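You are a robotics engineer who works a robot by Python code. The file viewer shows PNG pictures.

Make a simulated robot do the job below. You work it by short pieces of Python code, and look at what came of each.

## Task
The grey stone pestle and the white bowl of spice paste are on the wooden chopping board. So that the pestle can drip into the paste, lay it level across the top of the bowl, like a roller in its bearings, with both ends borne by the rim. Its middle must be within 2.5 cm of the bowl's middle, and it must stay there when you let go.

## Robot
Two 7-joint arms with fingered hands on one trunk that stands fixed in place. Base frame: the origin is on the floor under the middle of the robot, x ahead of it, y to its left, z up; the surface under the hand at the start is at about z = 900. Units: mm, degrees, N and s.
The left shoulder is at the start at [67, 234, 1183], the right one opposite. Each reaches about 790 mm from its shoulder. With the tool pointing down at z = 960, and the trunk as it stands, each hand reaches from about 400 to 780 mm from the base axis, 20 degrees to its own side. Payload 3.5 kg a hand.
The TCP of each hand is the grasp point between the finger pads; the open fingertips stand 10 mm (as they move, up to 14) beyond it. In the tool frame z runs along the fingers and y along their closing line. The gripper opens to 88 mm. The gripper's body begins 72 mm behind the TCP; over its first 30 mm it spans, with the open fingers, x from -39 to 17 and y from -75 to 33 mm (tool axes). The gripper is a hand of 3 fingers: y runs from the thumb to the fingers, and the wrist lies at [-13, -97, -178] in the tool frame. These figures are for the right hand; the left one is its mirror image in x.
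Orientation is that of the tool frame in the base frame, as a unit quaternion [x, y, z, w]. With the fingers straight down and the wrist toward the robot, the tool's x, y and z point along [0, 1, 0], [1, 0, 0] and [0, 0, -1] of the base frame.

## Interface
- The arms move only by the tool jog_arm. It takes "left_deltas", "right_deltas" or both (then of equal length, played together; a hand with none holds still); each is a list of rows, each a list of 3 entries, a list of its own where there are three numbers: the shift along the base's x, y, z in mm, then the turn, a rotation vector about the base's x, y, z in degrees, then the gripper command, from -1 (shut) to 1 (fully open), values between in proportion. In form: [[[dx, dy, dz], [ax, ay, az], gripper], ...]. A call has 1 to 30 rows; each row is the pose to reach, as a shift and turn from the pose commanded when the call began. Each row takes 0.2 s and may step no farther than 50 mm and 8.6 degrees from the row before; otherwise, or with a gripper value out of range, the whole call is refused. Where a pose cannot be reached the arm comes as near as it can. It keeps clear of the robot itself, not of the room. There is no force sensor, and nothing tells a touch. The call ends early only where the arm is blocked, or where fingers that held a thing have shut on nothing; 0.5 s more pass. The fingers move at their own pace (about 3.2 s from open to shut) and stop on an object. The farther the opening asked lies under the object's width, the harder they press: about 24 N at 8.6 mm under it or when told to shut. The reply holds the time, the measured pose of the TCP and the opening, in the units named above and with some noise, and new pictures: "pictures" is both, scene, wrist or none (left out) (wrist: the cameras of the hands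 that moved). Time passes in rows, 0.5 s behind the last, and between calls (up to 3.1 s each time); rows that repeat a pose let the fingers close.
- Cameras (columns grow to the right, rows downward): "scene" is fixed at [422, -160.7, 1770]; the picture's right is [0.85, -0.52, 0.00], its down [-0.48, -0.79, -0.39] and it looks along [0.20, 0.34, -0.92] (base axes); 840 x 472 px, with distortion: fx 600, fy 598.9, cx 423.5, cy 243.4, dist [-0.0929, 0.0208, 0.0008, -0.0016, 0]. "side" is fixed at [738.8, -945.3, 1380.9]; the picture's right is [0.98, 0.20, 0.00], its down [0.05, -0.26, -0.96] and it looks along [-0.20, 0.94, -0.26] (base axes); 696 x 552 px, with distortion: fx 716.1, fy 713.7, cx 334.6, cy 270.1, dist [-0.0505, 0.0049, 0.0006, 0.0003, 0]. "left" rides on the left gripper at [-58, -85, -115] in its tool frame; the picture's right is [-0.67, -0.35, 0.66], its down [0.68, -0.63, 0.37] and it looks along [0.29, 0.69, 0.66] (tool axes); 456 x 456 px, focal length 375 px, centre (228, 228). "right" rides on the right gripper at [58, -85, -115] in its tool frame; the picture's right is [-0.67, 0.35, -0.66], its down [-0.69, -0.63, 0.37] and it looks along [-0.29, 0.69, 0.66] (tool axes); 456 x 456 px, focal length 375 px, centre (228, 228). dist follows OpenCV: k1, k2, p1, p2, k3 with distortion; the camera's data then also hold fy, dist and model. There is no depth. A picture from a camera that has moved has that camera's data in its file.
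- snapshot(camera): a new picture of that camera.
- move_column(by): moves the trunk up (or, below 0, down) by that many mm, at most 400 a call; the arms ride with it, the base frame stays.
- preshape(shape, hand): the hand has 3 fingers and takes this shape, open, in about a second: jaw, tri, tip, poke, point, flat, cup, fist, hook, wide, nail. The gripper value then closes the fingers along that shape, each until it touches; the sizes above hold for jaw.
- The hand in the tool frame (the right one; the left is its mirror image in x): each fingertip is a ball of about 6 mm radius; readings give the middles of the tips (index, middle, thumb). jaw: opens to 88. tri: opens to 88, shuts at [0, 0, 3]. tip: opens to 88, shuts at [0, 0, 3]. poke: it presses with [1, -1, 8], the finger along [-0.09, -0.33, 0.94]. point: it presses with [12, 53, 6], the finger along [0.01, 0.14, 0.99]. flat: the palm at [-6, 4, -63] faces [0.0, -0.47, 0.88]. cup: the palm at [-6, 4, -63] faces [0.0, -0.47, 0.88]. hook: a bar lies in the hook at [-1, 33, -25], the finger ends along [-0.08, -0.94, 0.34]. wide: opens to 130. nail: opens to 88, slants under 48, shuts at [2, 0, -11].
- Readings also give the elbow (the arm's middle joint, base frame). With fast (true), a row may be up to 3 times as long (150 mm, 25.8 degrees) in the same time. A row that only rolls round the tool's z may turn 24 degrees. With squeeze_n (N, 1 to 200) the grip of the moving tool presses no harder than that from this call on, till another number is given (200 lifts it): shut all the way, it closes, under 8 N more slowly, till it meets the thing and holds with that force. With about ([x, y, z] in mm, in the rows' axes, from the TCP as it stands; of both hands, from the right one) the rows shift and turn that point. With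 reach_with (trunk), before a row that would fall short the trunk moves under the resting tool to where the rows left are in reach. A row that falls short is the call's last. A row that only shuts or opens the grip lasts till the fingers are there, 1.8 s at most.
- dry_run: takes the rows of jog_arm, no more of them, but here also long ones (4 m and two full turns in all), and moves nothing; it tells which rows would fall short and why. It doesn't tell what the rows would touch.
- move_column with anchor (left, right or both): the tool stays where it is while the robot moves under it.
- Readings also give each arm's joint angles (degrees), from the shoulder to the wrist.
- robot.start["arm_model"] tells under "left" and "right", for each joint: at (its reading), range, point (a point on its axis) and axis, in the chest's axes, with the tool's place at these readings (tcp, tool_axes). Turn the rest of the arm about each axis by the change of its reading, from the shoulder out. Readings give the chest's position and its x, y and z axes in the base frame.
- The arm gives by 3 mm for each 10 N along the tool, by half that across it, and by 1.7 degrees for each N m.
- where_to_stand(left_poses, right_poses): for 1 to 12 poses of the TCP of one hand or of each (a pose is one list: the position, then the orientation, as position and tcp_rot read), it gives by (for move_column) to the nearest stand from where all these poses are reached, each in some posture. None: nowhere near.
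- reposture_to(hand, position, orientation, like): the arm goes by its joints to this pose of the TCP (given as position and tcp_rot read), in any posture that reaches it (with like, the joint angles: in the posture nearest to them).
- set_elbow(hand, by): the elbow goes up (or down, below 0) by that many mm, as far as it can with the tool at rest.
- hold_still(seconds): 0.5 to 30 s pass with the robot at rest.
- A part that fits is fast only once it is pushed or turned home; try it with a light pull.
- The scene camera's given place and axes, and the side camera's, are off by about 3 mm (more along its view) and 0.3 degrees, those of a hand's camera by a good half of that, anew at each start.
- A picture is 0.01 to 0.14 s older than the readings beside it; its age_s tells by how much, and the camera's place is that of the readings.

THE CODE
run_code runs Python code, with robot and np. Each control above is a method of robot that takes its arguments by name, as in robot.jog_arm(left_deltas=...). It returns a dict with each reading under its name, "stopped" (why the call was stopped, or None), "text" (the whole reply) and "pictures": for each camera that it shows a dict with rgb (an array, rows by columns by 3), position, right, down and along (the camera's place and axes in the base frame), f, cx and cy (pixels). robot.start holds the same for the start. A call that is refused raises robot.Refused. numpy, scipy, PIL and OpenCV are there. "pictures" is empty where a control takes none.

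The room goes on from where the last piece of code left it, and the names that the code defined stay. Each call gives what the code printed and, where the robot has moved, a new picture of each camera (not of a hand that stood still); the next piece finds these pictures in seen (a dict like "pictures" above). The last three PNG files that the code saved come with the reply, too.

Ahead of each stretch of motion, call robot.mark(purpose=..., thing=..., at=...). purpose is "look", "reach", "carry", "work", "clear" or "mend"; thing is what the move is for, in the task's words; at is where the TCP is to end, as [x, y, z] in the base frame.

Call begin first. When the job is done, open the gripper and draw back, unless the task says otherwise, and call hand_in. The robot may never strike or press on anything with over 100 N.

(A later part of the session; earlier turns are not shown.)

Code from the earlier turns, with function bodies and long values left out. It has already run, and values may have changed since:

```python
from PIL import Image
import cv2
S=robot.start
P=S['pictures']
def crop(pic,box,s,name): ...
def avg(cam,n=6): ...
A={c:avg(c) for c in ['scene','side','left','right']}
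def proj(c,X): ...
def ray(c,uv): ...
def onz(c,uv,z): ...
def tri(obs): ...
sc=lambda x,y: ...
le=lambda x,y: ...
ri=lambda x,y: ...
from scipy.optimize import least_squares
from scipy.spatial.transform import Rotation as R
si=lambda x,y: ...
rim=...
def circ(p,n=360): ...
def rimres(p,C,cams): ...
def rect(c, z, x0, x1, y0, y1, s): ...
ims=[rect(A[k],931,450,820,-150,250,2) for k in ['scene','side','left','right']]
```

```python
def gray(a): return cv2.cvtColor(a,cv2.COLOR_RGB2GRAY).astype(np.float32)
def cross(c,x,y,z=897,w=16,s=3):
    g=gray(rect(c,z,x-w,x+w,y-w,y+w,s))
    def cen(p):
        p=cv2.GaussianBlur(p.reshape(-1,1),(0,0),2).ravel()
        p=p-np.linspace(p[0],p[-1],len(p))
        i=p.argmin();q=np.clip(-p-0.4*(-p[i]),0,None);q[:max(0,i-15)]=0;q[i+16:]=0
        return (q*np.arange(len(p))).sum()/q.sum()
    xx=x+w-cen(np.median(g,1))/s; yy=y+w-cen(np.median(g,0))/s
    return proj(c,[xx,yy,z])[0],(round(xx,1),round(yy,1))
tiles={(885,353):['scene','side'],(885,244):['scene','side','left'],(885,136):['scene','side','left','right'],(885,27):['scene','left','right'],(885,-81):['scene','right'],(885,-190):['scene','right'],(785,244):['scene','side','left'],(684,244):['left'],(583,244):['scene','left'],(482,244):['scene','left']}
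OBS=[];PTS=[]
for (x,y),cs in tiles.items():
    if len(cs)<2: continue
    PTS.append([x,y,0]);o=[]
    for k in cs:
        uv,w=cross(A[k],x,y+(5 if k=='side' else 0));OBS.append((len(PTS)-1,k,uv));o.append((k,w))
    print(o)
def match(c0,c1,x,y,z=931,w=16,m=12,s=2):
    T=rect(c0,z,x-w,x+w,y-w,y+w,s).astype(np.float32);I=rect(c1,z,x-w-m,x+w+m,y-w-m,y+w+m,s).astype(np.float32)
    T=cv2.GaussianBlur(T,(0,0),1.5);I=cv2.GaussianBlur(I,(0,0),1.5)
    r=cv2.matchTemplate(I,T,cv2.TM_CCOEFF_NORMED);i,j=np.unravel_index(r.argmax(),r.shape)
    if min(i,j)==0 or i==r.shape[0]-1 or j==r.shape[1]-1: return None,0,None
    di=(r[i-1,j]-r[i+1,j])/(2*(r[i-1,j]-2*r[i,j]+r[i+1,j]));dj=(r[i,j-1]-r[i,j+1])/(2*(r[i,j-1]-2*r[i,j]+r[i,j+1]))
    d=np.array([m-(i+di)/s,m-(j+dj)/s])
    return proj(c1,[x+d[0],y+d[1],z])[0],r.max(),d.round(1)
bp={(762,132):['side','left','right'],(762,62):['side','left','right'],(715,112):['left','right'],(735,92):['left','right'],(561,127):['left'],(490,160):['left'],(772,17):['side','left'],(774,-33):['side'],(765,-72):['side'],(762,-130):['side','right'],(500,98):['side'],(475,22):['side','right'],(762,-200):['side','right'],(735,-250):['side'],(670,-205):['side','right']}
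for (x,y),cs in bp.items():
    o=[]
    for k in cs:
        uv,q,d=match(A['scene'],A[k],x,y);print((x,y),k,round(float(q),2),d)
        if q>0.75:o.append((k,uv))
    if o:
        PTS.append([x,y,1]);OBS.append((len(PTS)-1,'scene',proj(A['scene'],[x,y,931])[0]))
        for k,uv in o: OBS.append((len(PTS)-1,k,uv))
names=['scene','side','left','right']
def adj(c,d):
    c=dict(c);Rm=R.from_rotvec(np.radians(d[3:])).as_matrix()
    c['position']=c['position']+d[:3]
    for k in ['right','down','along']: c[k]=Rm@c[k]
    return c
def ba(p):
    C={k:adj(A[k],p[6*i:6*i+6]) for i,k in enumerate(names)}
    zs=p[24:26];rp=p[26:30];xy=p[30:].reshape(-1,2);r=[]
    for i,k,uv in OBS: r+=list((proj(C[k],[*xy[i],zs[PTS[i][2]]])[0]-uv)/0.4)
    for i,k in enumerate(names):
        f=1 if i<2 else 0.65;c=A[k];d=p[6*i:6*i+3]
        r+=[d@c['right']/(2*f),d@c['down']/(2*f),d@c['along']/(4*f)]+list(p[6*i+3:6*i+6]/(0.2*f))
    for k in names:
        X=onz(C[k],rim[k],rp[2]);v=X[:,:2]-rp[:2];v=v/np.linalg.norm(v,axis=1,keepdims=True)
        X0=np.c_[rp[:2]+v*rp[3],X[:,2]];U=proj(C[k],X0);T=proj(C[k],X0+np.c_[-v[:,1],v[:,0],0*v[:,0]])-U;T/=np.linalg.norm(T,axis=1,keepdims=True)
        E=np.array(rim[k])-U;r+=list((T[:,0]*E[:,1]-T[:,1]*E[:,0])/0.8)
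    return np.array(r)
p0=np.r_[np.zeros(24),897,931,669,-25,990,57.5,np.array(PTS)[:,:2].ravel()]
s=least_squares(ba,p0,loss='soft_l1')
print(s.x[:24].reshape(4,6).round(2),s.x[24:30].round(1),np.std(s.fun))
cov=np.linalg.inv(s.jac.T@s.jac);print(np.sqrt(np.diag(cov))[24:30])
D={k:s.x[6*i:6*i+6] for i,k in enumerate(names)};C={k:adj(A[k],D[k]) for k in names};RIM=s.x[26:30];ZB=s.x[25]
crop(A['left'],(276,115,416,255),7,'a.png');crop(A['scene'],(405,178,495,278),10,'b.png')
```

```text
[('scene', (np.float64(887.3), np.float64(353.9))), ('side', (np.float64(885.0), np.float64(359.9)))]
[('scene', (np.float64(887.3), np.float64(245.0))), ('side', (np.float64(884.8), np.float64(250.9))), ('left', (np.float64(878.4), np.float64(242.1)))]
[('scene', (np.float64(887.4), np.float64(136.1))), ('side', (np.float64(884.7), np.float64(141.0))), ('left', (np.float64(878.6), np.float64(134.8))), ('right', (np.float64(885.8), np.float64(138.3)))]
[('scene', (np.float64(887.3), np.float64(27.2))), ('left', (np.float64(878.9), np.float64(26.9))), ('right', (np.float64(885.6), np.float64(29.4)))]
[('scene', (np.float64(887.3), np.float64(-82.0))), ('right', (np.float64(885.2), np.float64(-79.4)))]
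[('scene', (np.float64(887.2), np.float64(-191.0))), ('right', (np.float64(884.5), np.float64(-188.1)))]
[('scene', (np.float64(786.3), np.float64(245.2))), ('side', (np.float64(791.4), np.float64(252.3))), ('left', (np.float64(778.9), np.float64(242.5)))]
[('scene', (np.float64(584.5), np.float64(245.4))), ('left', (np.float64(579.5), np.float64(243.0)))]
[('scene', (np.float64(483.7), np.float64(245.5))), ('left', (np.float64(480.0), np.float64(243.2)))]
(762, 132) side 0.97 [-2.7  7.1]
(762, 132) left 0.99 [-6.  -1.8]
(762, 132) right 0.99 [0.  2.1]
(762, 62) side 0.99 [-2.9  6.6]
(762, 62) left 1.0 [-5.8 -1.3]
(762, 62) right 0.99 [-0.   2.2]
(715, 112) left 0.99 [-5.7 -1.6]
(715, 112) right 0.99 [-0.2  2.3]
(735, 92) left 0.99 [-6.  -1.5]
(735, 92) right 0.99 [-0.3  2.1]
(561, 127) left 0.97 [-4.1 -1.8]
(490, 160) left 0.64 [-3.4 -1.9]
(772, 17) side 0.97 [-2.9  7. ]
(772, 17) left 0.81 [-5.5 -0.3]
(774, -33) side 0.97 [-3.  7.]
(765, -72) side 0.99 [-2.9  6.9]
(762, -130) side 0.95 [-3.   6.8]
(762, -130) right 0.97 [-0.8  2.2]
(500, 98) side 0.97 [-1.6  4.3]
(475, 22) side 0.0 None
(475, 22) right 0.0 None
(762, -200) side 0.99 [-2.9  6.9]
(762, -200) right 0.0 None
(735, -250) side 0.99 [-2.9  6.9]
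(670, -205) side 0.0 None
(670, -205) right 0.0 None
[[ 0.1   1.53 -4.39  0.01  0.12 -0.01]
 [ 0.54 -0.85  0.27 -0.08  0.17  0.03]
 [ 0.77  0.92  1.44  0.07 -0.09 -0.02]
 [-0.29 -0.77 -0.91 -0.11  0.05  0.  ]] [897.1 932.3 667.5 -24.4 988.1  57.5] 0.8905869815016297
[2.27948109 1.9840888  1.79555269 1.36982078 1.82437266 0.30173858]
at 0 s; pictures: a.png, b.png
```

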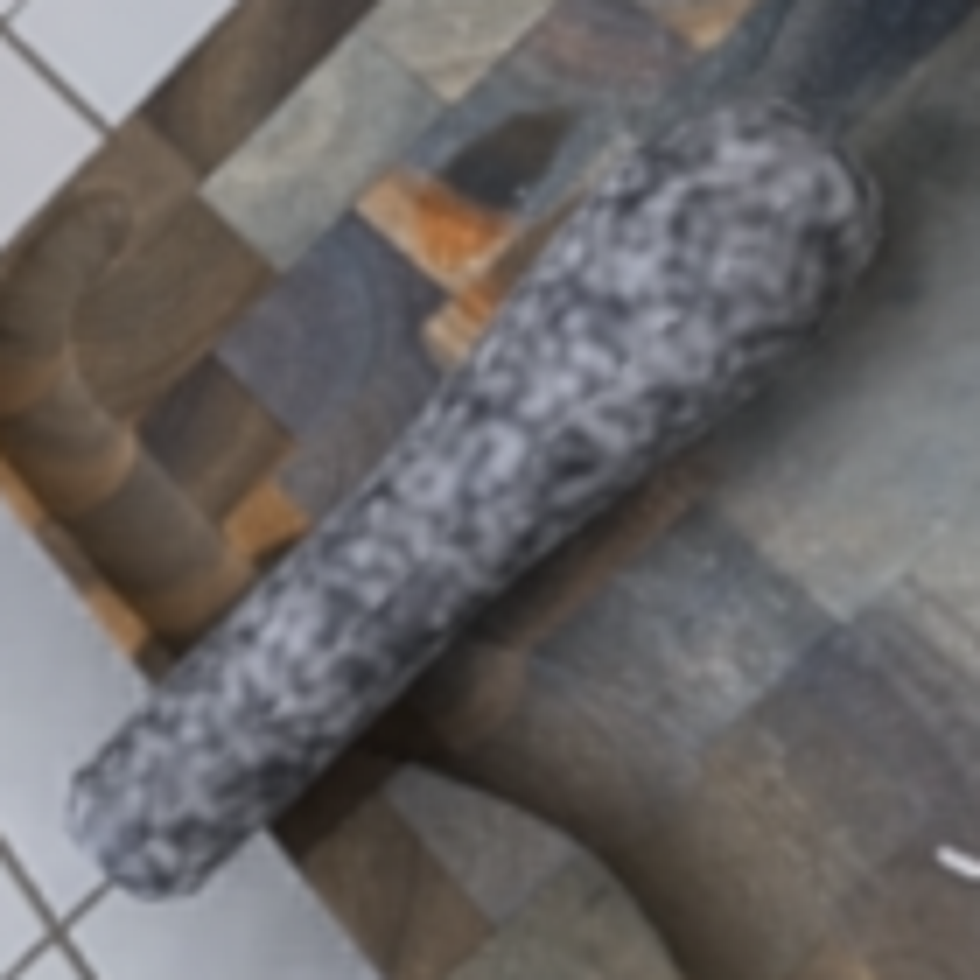

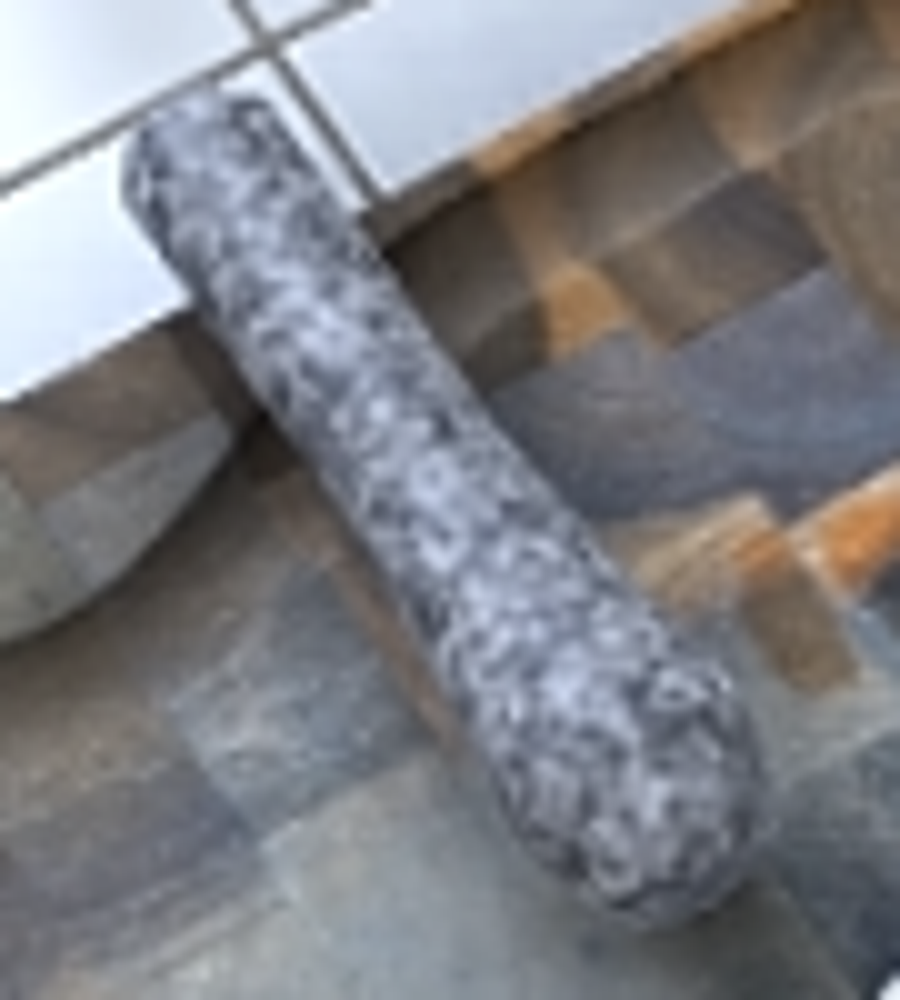

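```python
from scipy.interpolate import PchipInterpolator
sil={'left':[(276+x/7,115+y/7) for x,y in [(75,775),(155,690),(235,608),(310,535),(385,462),(440,392),(495,315),(550,238),(600,180),(660,128),(720,103),(780,103),(835,135),(870,190),(875,240),(845,300),(800,350),(730,405),(660,460),(590,515),(520,578),(440,655),(370,720),(270,822),(195,887),(155,897),(110,878),(72,832)]],
'scene':[(405+x/10,178+y/10) for x,y in [(125,150),(160,108),(215,90),(265,98),(310,160),(358,218),(420,315),(490,410),(560,500),(630,580),(690,640),(740,710),(765,790),(750,860),(700,915),(640,930),(580,900),(520,840),(480,765),(440,680),(390,580),(330,490),(265,400),(192,298),(128,200)]],
'right':[ri(*p) for p in [(5,140),(60,192),(130,246),(200,297),(250,345),(274,400),(255,445),(215,461),(170,438),(120,392),(60,325),(5,268)]],
'side':[si(*p) for p in [(712,141),(680,155),(755,160),(772,195),(655,210),(750,270)]]}
def surf(p,kn):
    a=p[:3];b=p[3:6];L=np.linalg.norm(b-a);u=(b-a)/L
    ss=np.array(kn,float);ss=np.where(ss<0,L+ss+0.01,ss)
    f=PchipInterpolator(ss,p[6:]);S_=np.unique(np.r_[ss,np.linspace(0,L,50)])
    e1=np.cross(u,[0,0,1]);e1/=np.linalg.norm(e1);e2=np.cross(e1,u)
    return a,u,L,S_,f(S_),e1,e2
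def silres(p,kn,obs):
    a,u,L,S_,r,e1,e2=surf(p,kn);out=[]
    poly=np.r_[np.c_[S_,r],[[L,-50],[0,-50]]].astype(np.float64)
    p0=poly;p1=np.roll(poly,-1,0);dd=p1-p0
    for c,uvs in obs:
        d=ray(c,uvs);o=c['position']-a
        dp=d-np.outer(d@u,u);op=o-(o@u)*u
        t0=-(dp@op)/(dp*dp).sum(1)
        T=t0[:,None]+np.linspace(-35,35,71)[None]
        Q=o+T[...,None]*d[:,None];s_=Q@u;rho=np.linalg.norm(Q-s_[...,None]*u,axis=-1)
        q=np.stack([s_,rho],-1)[:,:,None]-p0
        t=np.clip((q*dd).sum(-1)/(dd*dd).sum(-1).clip(1e-9),0,1)
        dist=np.linalg.norm(q-t[...,None]*dd,axis=-1).min(-1)
        ins=(s_>0)&(s_<L)&(rho<np.interp(s_,S_,r))
        out+=list(np.where(ins,-dist,dist).min(1)/(t0/c['f']))
    return np.array(out)
kn=[0,3,8,15,24,36,52,70,95,120,-6,-0.01]
r0=[5,10,14.5,17.5,19,18,16,14.5,14,13.5,13,8]
obs=[(C[k],sil[k]) for k in sil]
f=least_squares(lambda p:np.r_[silres(p,kn,obs),(p[6:]-r0)*0.15],np.r_[650,68,951,650,220,945,r0],diff_step=None,x_scale=1,method='lm')
PP=f.x;print(PP.round(1),np.std(f.fun))
a,u,L,S_,r,e1,e2=surf(PP,kn)
V=np.trapezoid(np.pi*r*r,S_);com=np.trapezoid(np.pi*r*r*S_,S_)/V
print('L',L,'u',u,'vol',V/1000,'com',com,a+u*com)
q0=[0.7071,0.7071,0,0]
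st=np.array(S['left_position'])
rows=[[list(np.array(t)-st),[0,0,0],0.5] for t in [(650,135,1020),(650,135,951),(650,135,1035),(668,-35,1035),(668,-35,1008),(640,0,1120)]]
print(robot.dry_run(left_deltas=rows)['text'])
```

```text
[647.4  66.7 953.2 648.9 218.2 944.9   5.8  12.7  15.3  18.2  19.   18.
  15.8  13.7  13.4  13.6  13.2   7.1] 0.35273975883941405
L 151.7052507059304 u [ 0.00984751  0.99847655 -0.05429192] vol 105.44125186819305 com 66.86416002548546 [648.06482262 133.50014672 949.52839477]
every row is in reach
left fingertips at the last pose, as now bent (base frame): [[687.0, -5.0, 1119.0], [688.0, 9.0, 1118.0], [588.0, 0.0, 1120.0]]
at 0 s; pictures: scene, side
```

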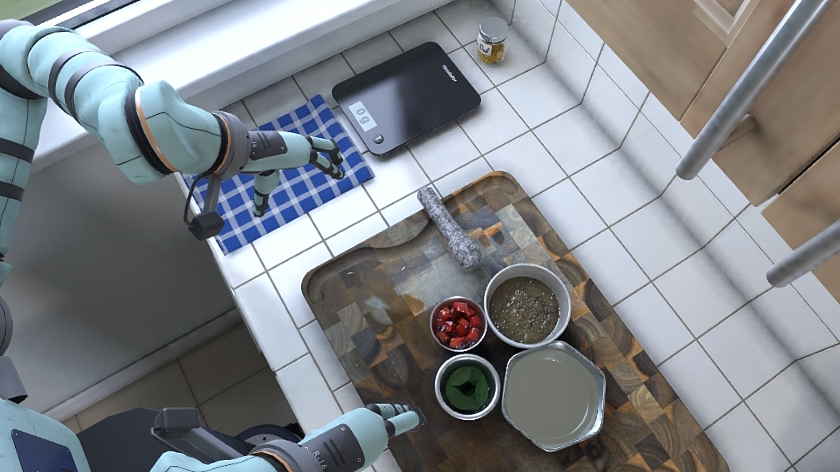

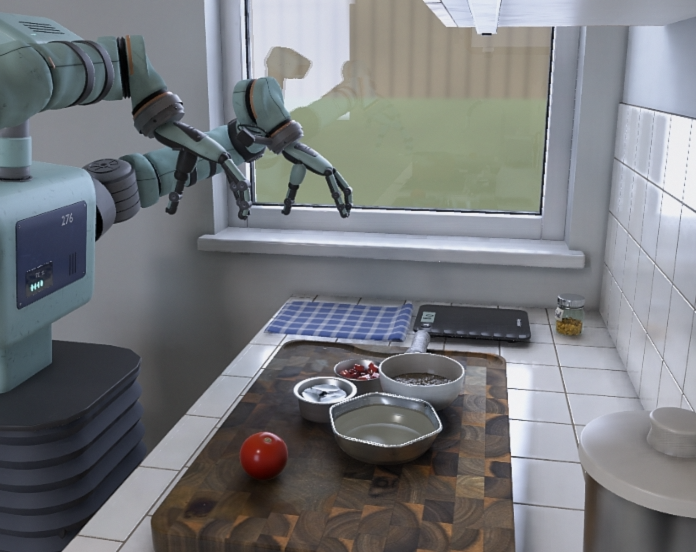

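```python
def bez(ctrl,n):
    ctrl=np.array(ctrl,float);t=np.linspace(0,1,400)[:,None,None];Q=np.repeat(ctrl[None],400,0)
    while Q.shape[1]>1: Q=(1-t)*Q[:,:-1]+t*Q[:,1:]
    Q=Q[:,0];s=np.r_[0,np.cumsum(np.linalg.norm(np.diff(Q,axis=0),axis=1))]
    w=np.arange(1,n+1)/n;w=w*w*(3-2*w)
    return np.c_[[np.interp(w*s[-1],s,Q[:,i]) for i in range(3)]].T,w
G=lambda w:w/44-1
def show(r):
    for k in ['stopped','t','left_position','left_tcp_rot','left_gripper_width','left_fingertips','left_joint angles','left_elbow','right_position','chest position']: print(k,r[k])
cmd=st.copy()
tgt=np.array([648,134,992.])
pts,w=bez([cmd,[560,160,1130],[648,134,1080],tgt],11)
rows=[[list(p-cmd),[0,0,0],float(1+(G(52)-1)*min(1,k*1.3))] for p,k in zip(pts,w)]
robot.mark(purpose='reach',thing='grey stone pestle',at=[648,134,952])
r1=robot.jog_arm(left_deltas=rows);cmd=tgt.copy();show(r1)
```

```text
stopped None
t 2.8
left_position [647.3, 133.7, 989.8]
left_tcp_rot [0.707, 0.707, -0.001, 0.0]
left_gripper_width 52.3
left_fingertips [[-5.2, 32.5, 3.4], [9.1, 31.7, 3.1], [0.2, -32.7, 2.8]]
left_joint angles [79.3, 42.6, -58.2, 79.6, 77.1, -87.6, 79.0]
left_elbow [344.9, 350.4, 1141.7]
right_position [394.4, -93.6, 1219.2]
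chest position [8.7, 0.8, 1170.0]
at 3 s; pictures: scene, left, side
```

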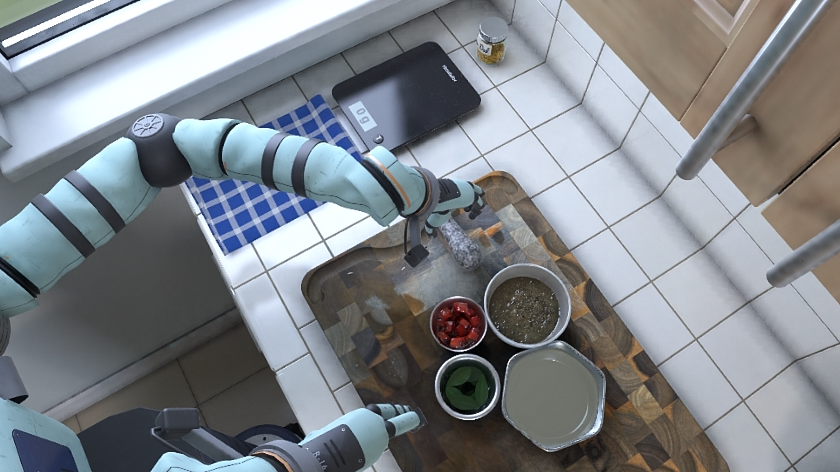

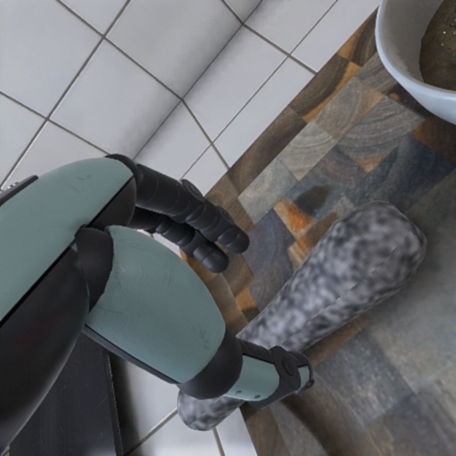

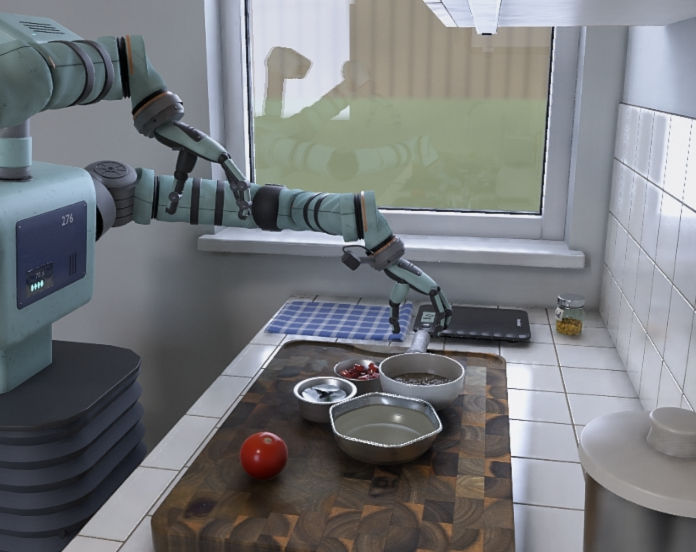

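```python
B={c:avg(c,5) for c in ['scene','side','left']}
print(B['left']['position'],B['left']['along'],B['left']['right'])
rr=robot.snapshot(camera='left');print([k for k in rr]);print(rr['text'])
CB={k:adj(B[k],D[k]) for k in B}
for xy in [(762,132),(762,62),(715,112),(735,92),(750,100)]:
    print(xy,match(C['scene'],CB['left'],*xy,z=ZB)[1:])
def tips(r):
    Rm=R.from_quat(r['left_tcp_rot']).as_matrix()
    return np.array(r['left_position'])+np.array(r['left_fingertips'])@Rm.T
def over(c,box,s,name,pp=None,r=None,rimp=None):
    im=np.array(Image.fromarray(c['rgb']).crop(box).resize(((box[2]-box[0])*s,(box[3]-box[1])*s),Image.BICUBIC))
    tf=lambda X:((proj(c,X)-box[:2])*s).round().astype(np.int32)
    if pp is not None:
        a,u,L,S_,rad,e1,e2=surf(pp,kn);t=np.linspace(0,2*np.pi,48)
        m=np.zeros(im.shape[:2],np.uint8)
        rings=[tf(a+u*s_+r_*(np.outer(np.cos(t),e1)+np.outer(np.sin(t),e2))) for s_,r_ in zip(S_,rad)]
        for i in range(len(rings)-1): cv2.fillConvexPoly(m,cv2.convexHull(np.r_[rings[i],rings[i+1]]),255)
        cs,_=cv2.findContours(m,cv2.RETR_EXTERNAL,cv2.CHAIN_APPROX_NONE);cv2.drawContours(im,cs,-1,(0,255,0),1)
    if r is not None:
        for X in tips(r): cv2.circle(im,tuple(int(v) for v in tf(X)[0]),int(6*c['f']*s/((X-c['position'])@c['along'])),(255,0,0),1)
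    if rimp is not None:
        X=circ(rimp);X=X[(X-c['position'])@c['along']>30]
        for p in tf(X)[::3]: cv2.circle(im,(int(p[0]),int(p[1])),1,(255,0,255),-1)
    Image.fromarray(im).save(name)
over(CB['left'],(150,0,456,456),3,'a.png',PP,r1,RIM)
over(CB['side'],(370,290,480,400),8,'b.png',PP,r1,RIM)
over(CB['scene'],(405,170,580,350),5,'c.png',PP,r1,RIM)
```

```text
[ 561.2   75.9 1104.9] [ 0.6914  0.2859 -0.6635] [-0.3508 -0.6702 -0.6541]
['stopped', 'text', 'taken', 'pictures']
taken
(762, 132) (np.float32(0.93703467), array([1. , 1.3]))
(762, 62) (np.float32(0.99701107), array([1.1, 1.4]))
(715, 112) (np.float32(0.99184036), array([0.6, 1.7]))
(735, 92) (np.float32(0.98069286), array([0.8, 1.5]))
(750, 100) (np.float32(0.9979261), array([1.1, 1.6]))
at 3 s; pictures: a.png, b.png, c.png
```

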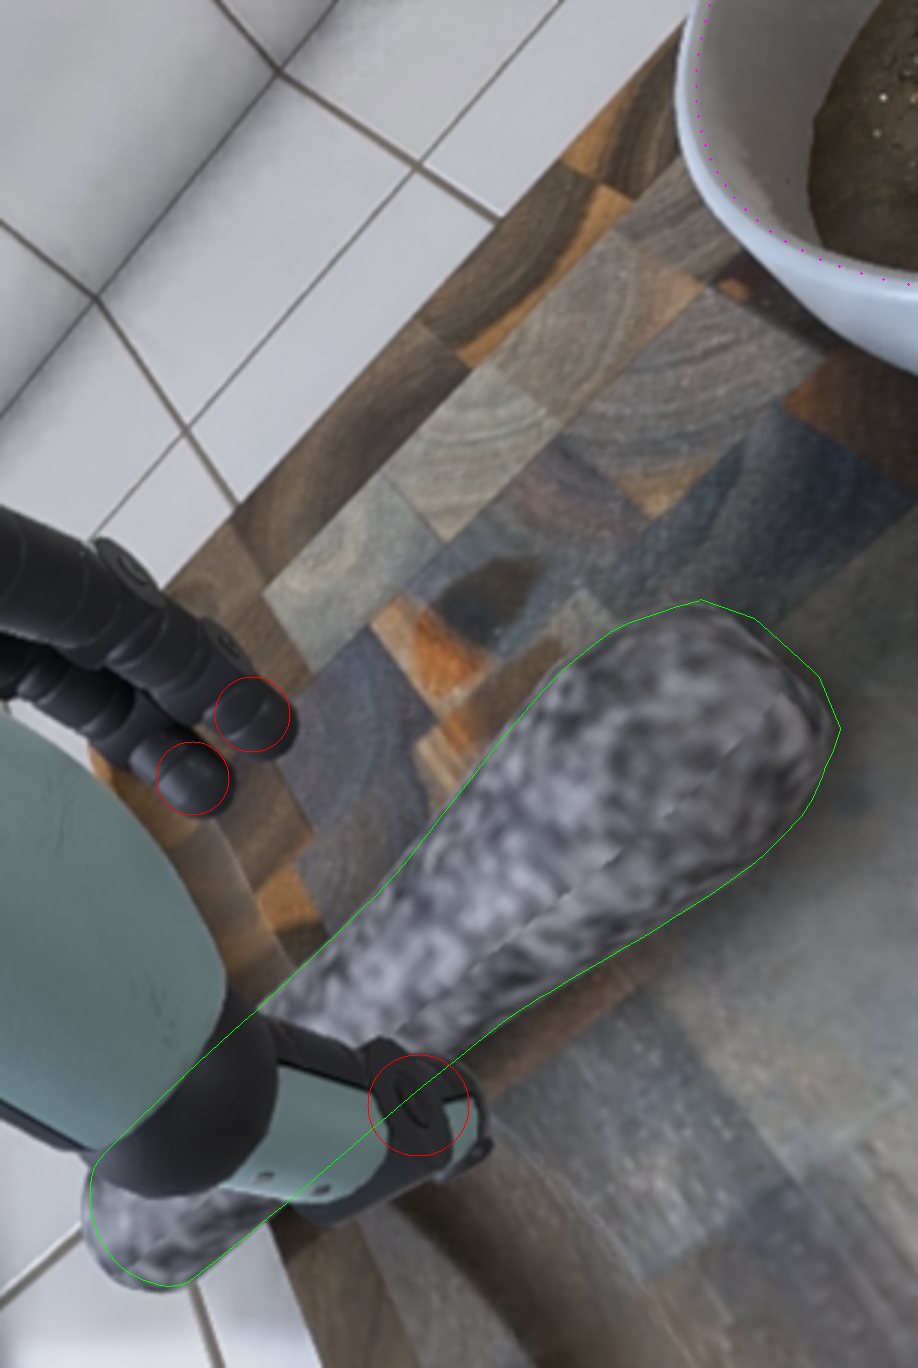

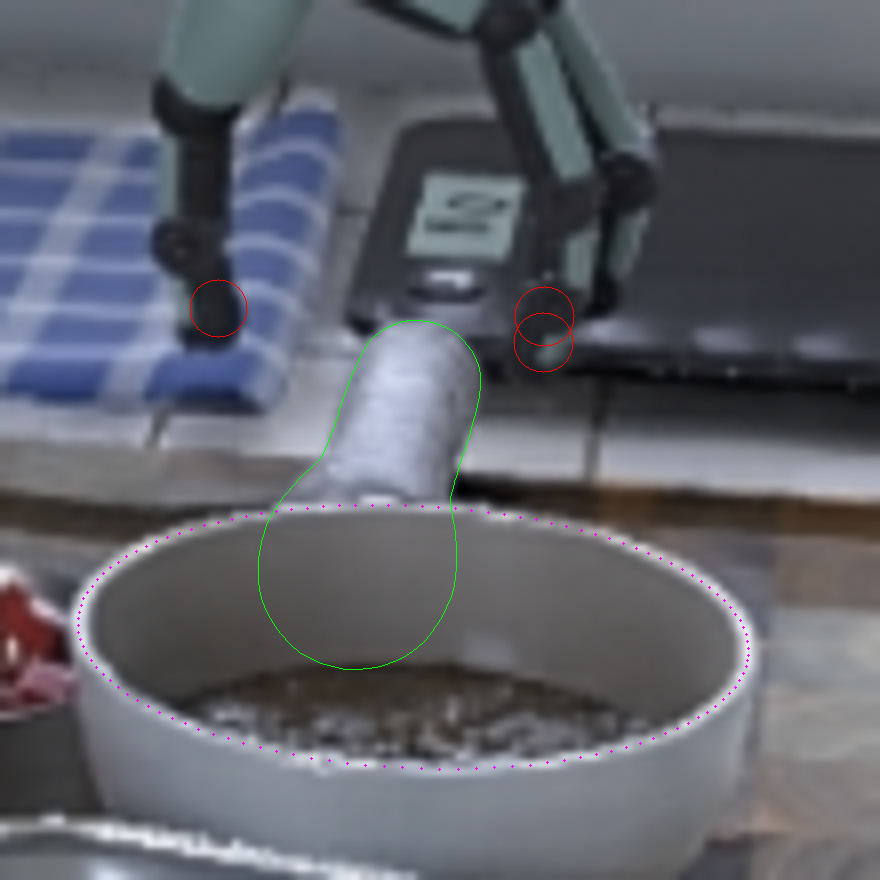

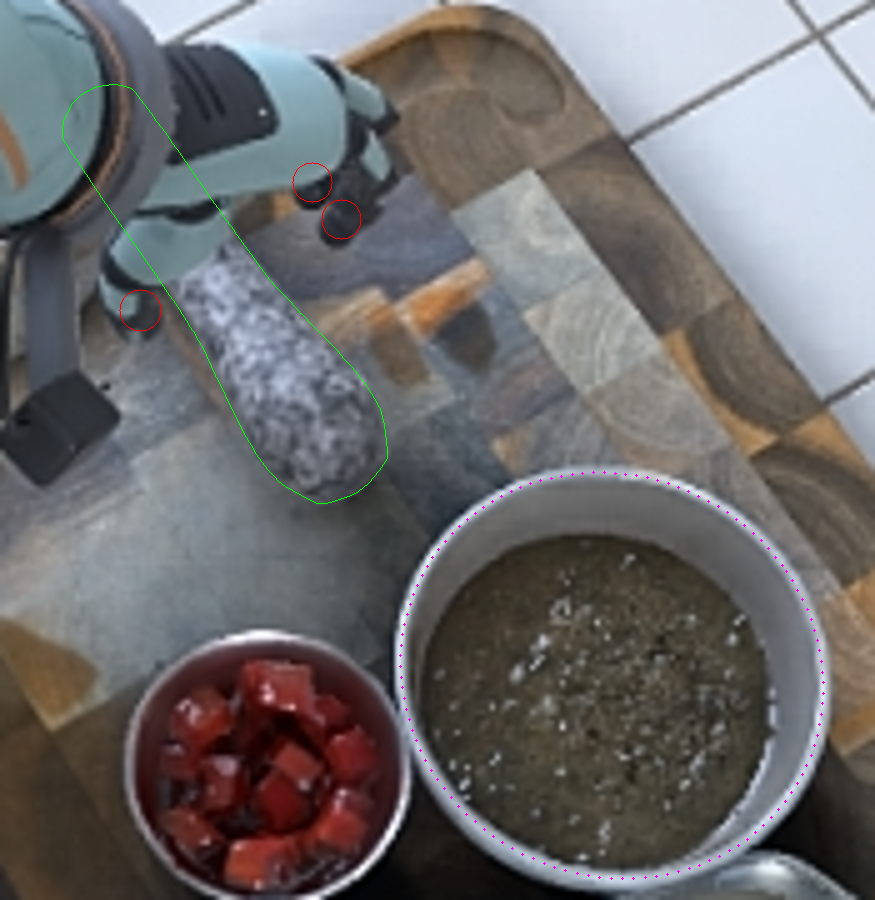

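```python
robot.mark(purpose='reach',thing='grey stone pestle',at=[648,135,950])
d=np.array([1.0,1.3,-39.5])
rows=[[list(d*k),[0,0,0],G(52)] for k in [0.2,0.55,0.85,1.0]]+[[list(d),[0,0,0],-1]]
r2=robot.jog_arm(left_deltas=rows,squeeze_n=18);show(r2);print(r2['text'])
```

```text
stopped None
t 6.6
left_position [647.7, 135.4, 953.4]
left_tcp_rot [0.707, 0.707, -0.001, 0.0]
left_gripper_width 18.4
left_fingertips [[-4.6, 16.7, 4.3], [9.0, 15.2, 3.0], [-0.2, -18.8, 2.4]]
left_joint angles [75.8, 41.4, -59.2, 78.7, 72.4, -83.4, 78.2]
left_elbow [342.7, 348.9, 1124.3]
right_position [394.9, -93.5, 1219.0]
chest position [10.1, 0.8, 1170.5]
t: 6.6
left_position: [647.7, 135.4, 953.4]
left_tcp_rot: [0.707, 0.707, -0.001, 0.0]
left_gripper_width: 18.4
left_shape: jaw
left_fingertips: [[-4.6, 16.7, 4.3], [9.0, 15.2, 3.0], [-0.2, -18.8, 2.4]]
left_joint angles: [75.8, 41.4, -59.2, 78.7, 72.4, -83.4, 78.2]
left_elbow: [342.7, 348.9, 1124.3]
right_position: [394.9, -93.5, 1219.0]
right_tcp_rot: [0.707, 0.707, -0.001, -0.002]
right_gripper_width: 87.7
right_shape: jaw
right_fingertips: [[5.5, 49.7, 2.4], [-8.9, 49.4, 2.3], [0.5, -50.1, 1.9]]
right_joint angles: [125.4, 65.7, -71.2, 123.0, 130.5, -111.2, 122.1]
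right_elbow: [258.5, -389.9, 1362.1]
left joints allow a turn about the tool's z of: [80.0, -80.0]
trunk travel left (down, up): [-246.0, 209.0]
chest position: [10.1, 0.8, 1170.5]
chest axes: [[0.9927, 0.0, -0.1203], [0.0, 1.0, 0.0], [0.1203, 0.0, 0.9927]]
at 7 s; pictures: scene, left, side
```

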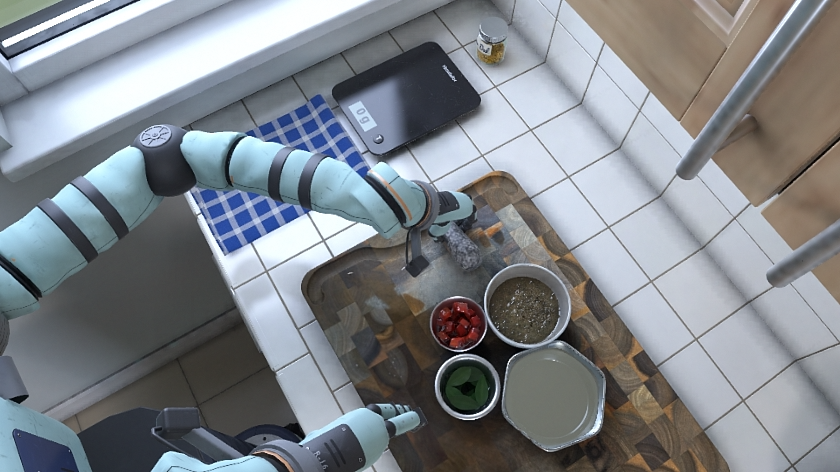

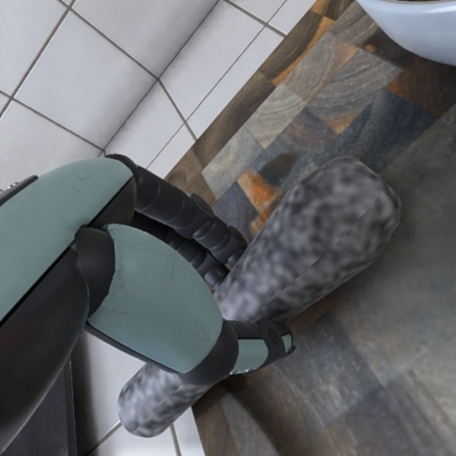

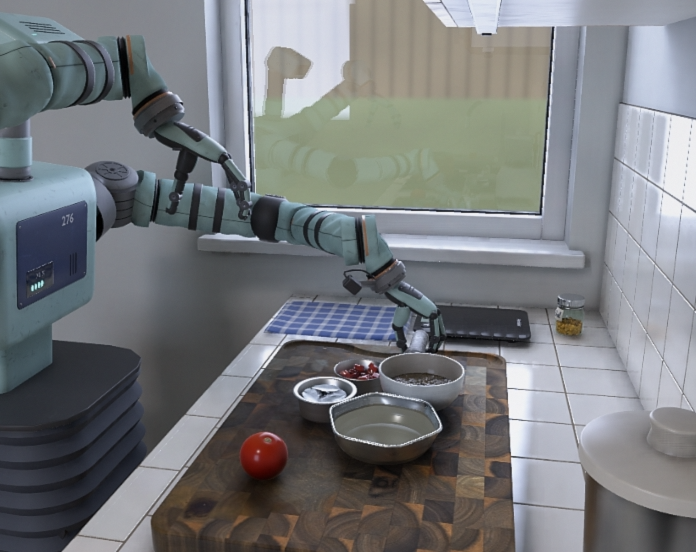

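```python
B2={c:avg(c,5) for c in ['scene','side','left']}
C2={k:adj(B2[k],D[k]) for k in B2}
print(B2['left']['position'],B2['left']['along'])
for xy in [(762,132),(762,62),(715,112),(735,92),(750,100)]:
    print(xy,match(C['scene'],C2['left'],*xy,z=ZB)[1:])
over(C2['left'],(100,130,420,450),3,'a.png',PP,r2,RIM)
over(C2['side'],(380,295,460,375),12,'b.png',PP,r2,RIM)
over(C2['scene'],(405,180,505,280),9,'c.png',PP,r2,RIM)
```

```text
[ 561.2   78.2 1065.9] [ 0.6931  0.2839 -0.6625]
(762, 132) (np.float32(0.97757393), array([0.1, 2.2]))
(762, 62) (np.float32(0.9953457), array([0.2, 1.9]))
(715, 112) (np.float32(0.9831164), array([-0.5,  2.2]))
(735, 92) (np.float32(0.9851472), array([-0.2,  2.1]))
(750, 100) (np.float32(0.9975597), array([0.1, 2.2]))
at 7 s; pictures: a.png, b.png, c.png
```

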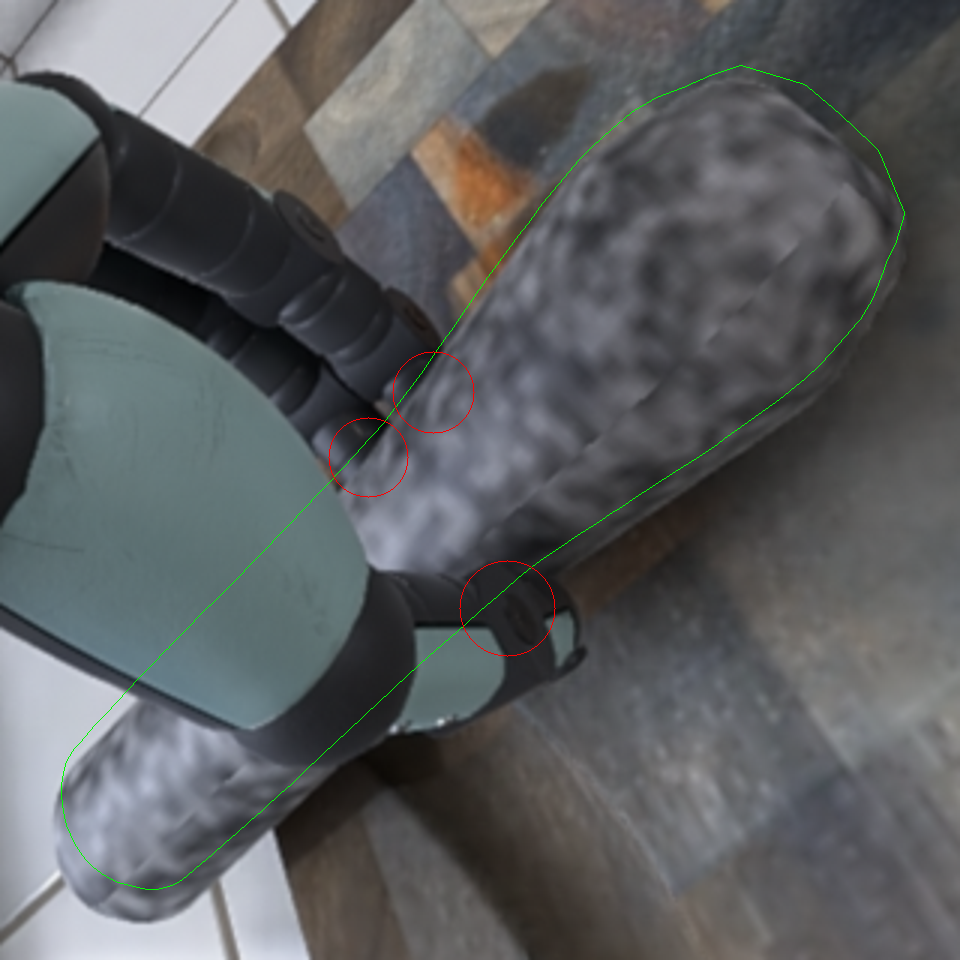

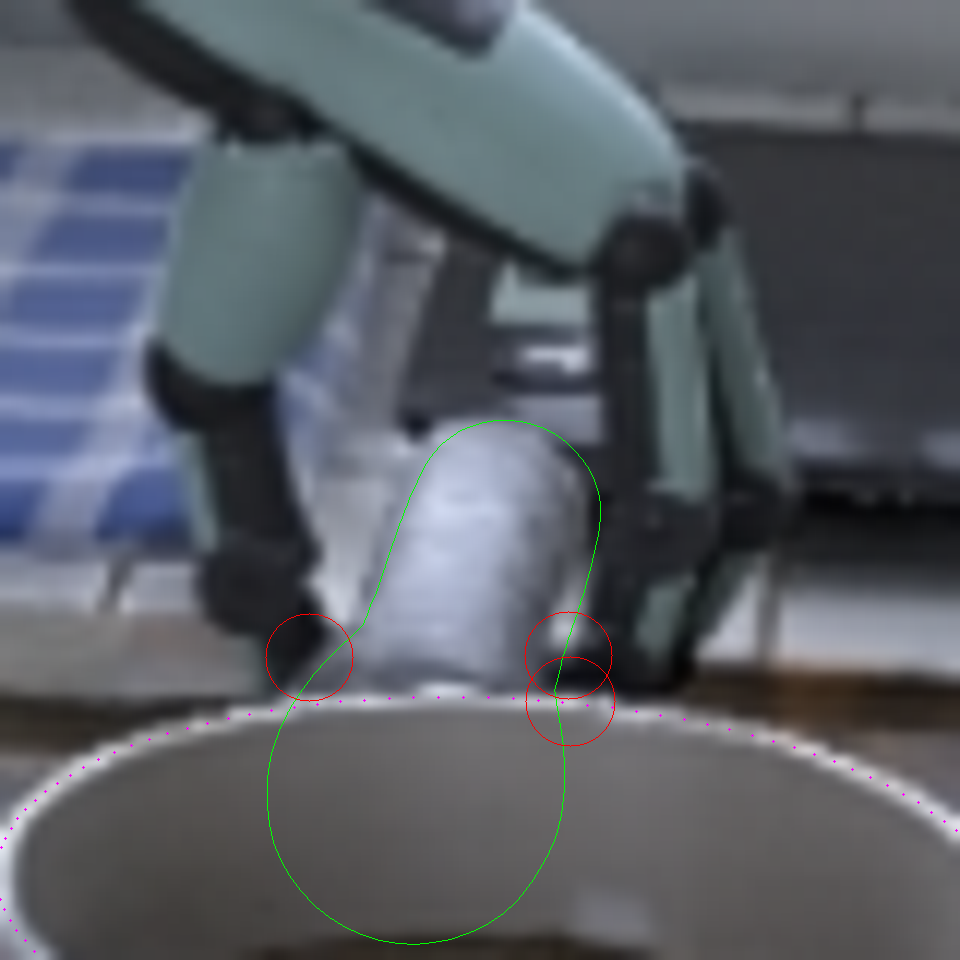

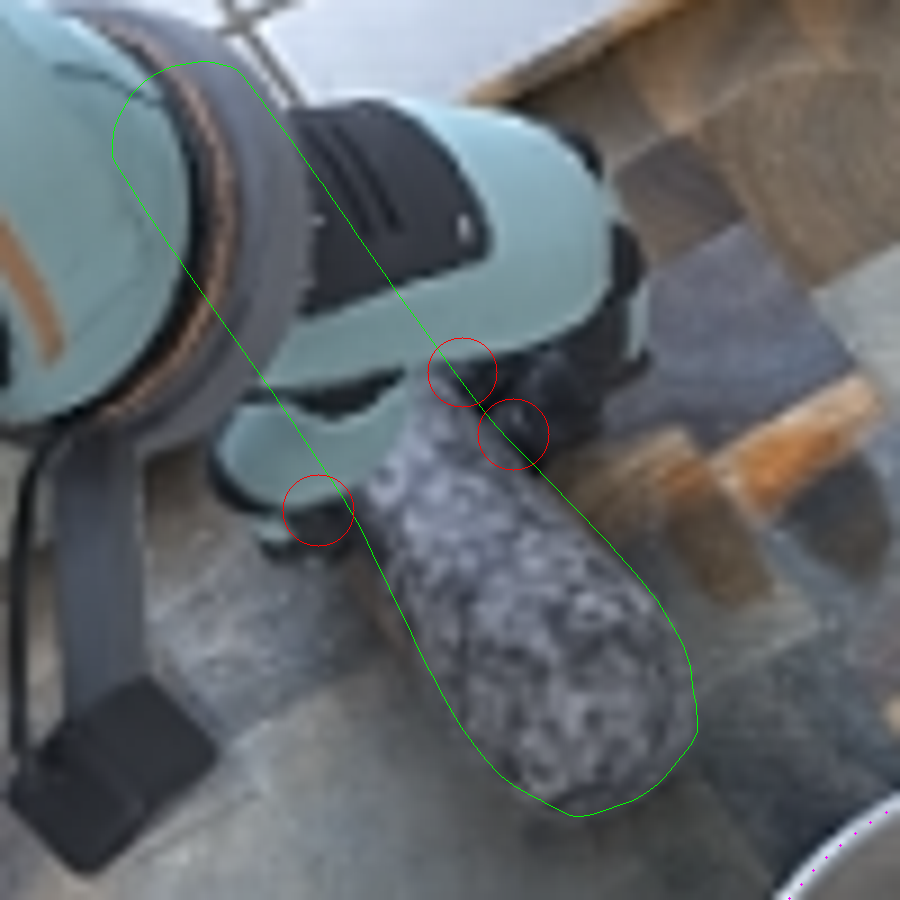

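```python
robot.mark(purpose='carry',thing='grey stone pestle',at=[669,-30,1008])
pts,w=bez([[0,0,0],[0,0,55],[2,-14,80]],7)
r3=robot.jog_arm(left_deltas=[[list(p),[0,0,0],-1] for p in pts]);show(r3)
```

```text
stopped None
t 8.3
left_position [649.2, 120.2, 1034.3]
left_tcp_rot [0.706, 0.708, -0.002, 0.0]
left_gripper_width 18.4
left_fingertips [[-4.6, 16.7, 4.3], [9.0, 15.2, 3.0], [-0.2, -18.8, 2.4]]
left_joint angles [83.8, 41.5, -56.6, 77.9, 81.8, -92.9, 79.8]
left_elbow [350.9, 334.3, 1162.5]
right_position [394.7, -93.5, 1219.0]
chest position [10.1, 0.8, 1170.5]
at 8 s; pictures: scene, left, side
```

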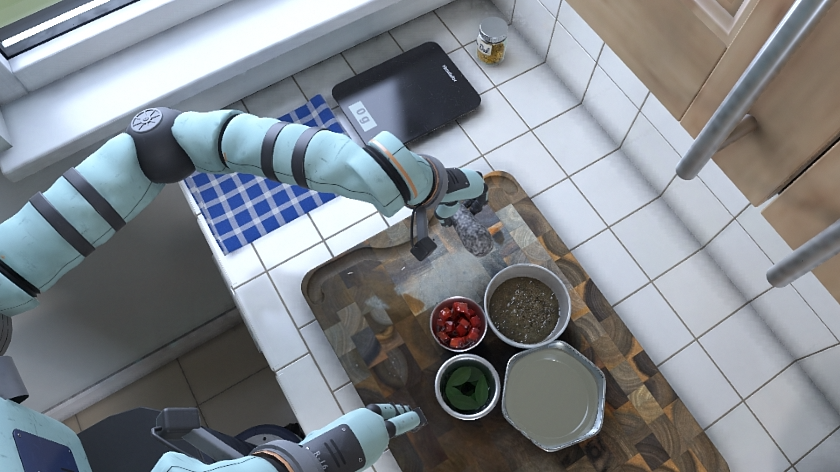

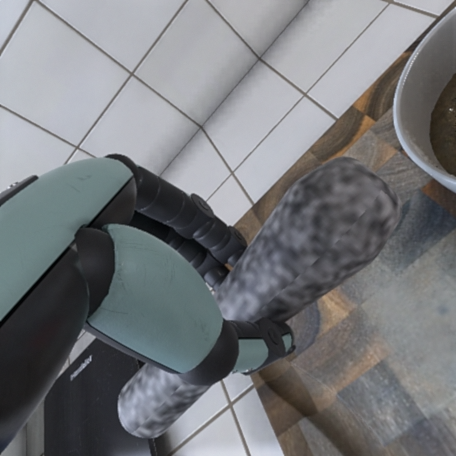

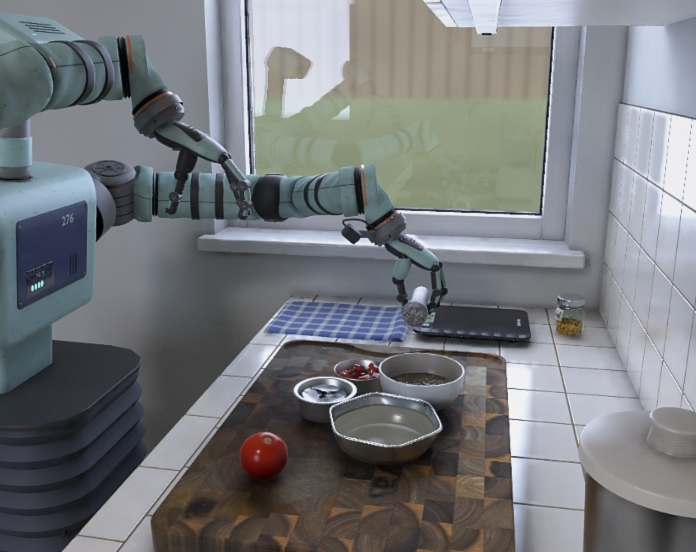

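```python
B3={c:avg(c,5) for c in ['scene','side','left']}
C3={k:adj(B3[k],D[k]) for k in B3}
crop(B3['left'],(100,130,420,450),3,'a.png')
crop(B3['side'],(385,270,455,340),14,'b.png')
crop(B3['scene'],(430,195,500,265),14,'c.png')
```

```text
at 8 s; pictures: a.png, b.png, c.png
```

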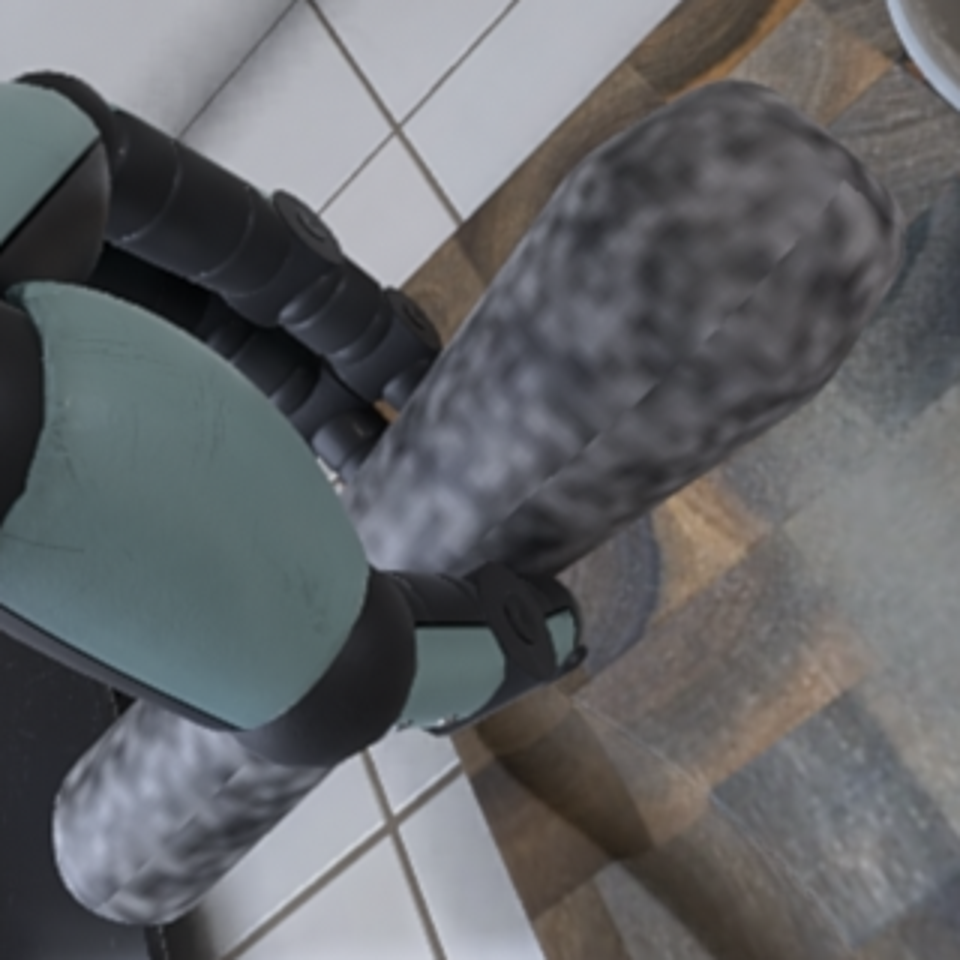

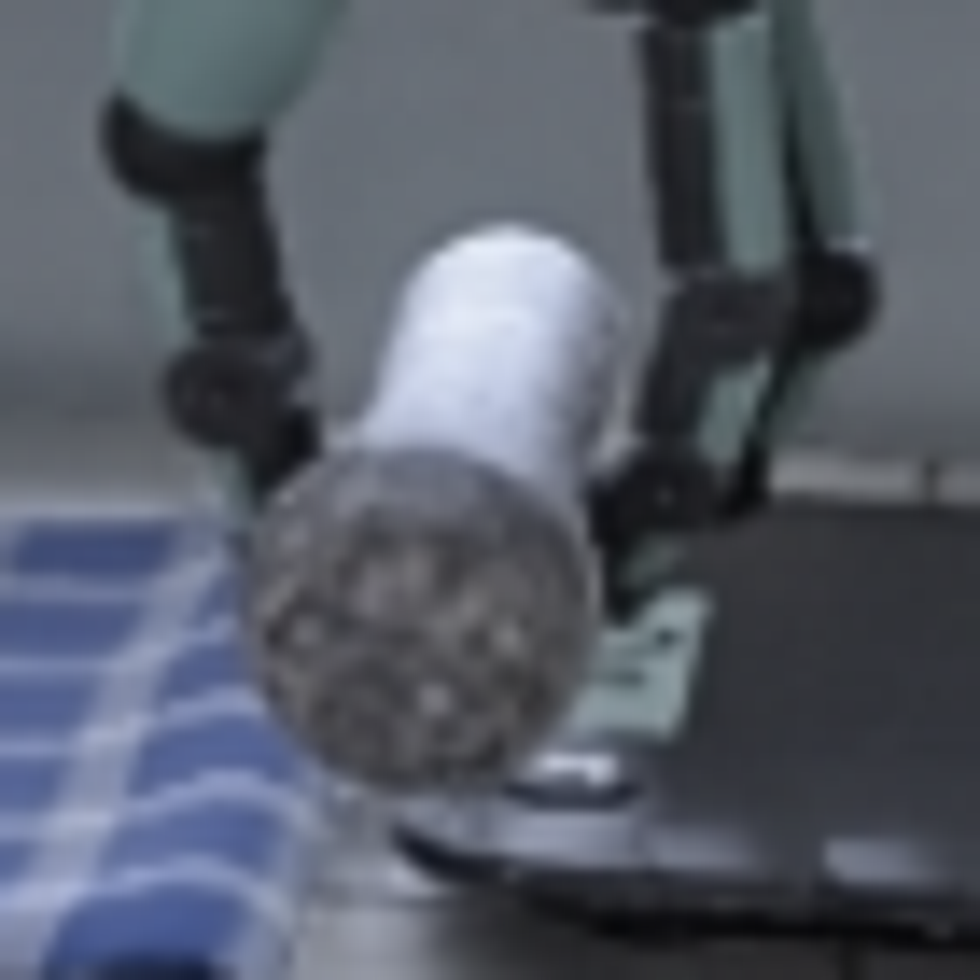

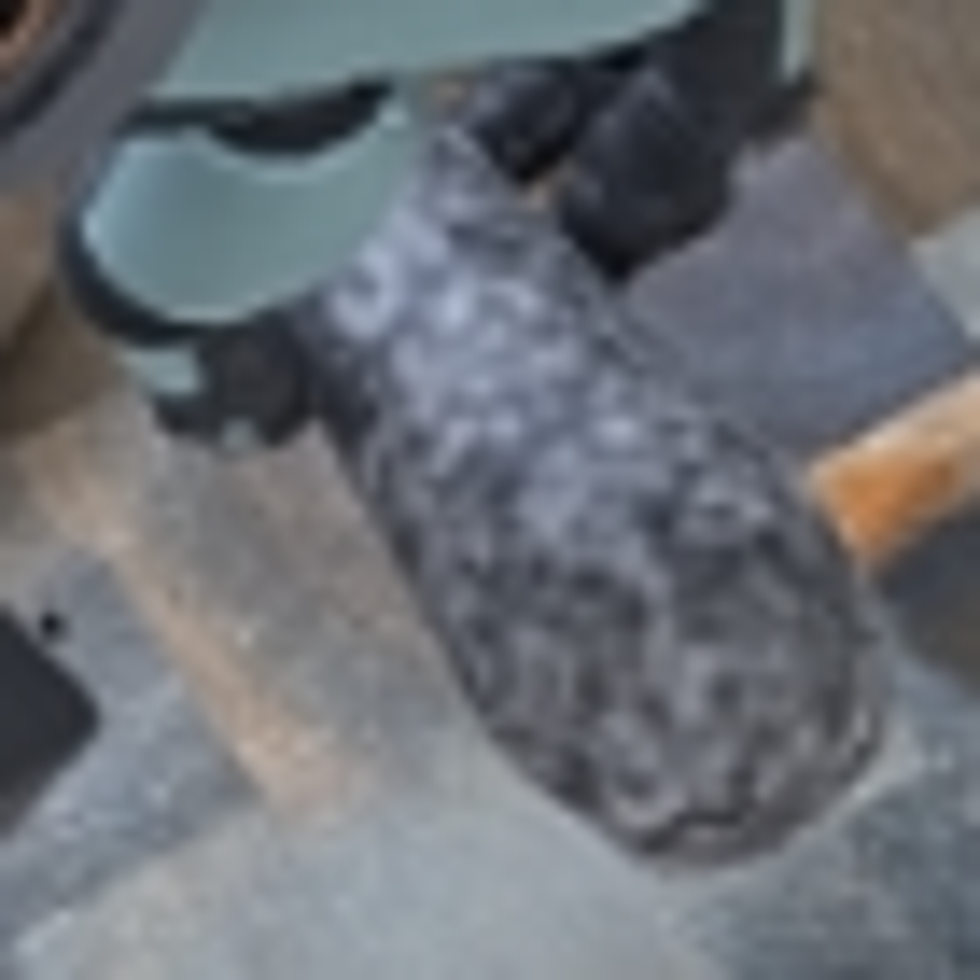

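```python
crop(B['left'],(170,190,440,440),4,'a.png')
crop(B3['left'],(356,0,456,200),5,'b.png')
```

```text
at 8 s; pictures: a.png, b.png
```

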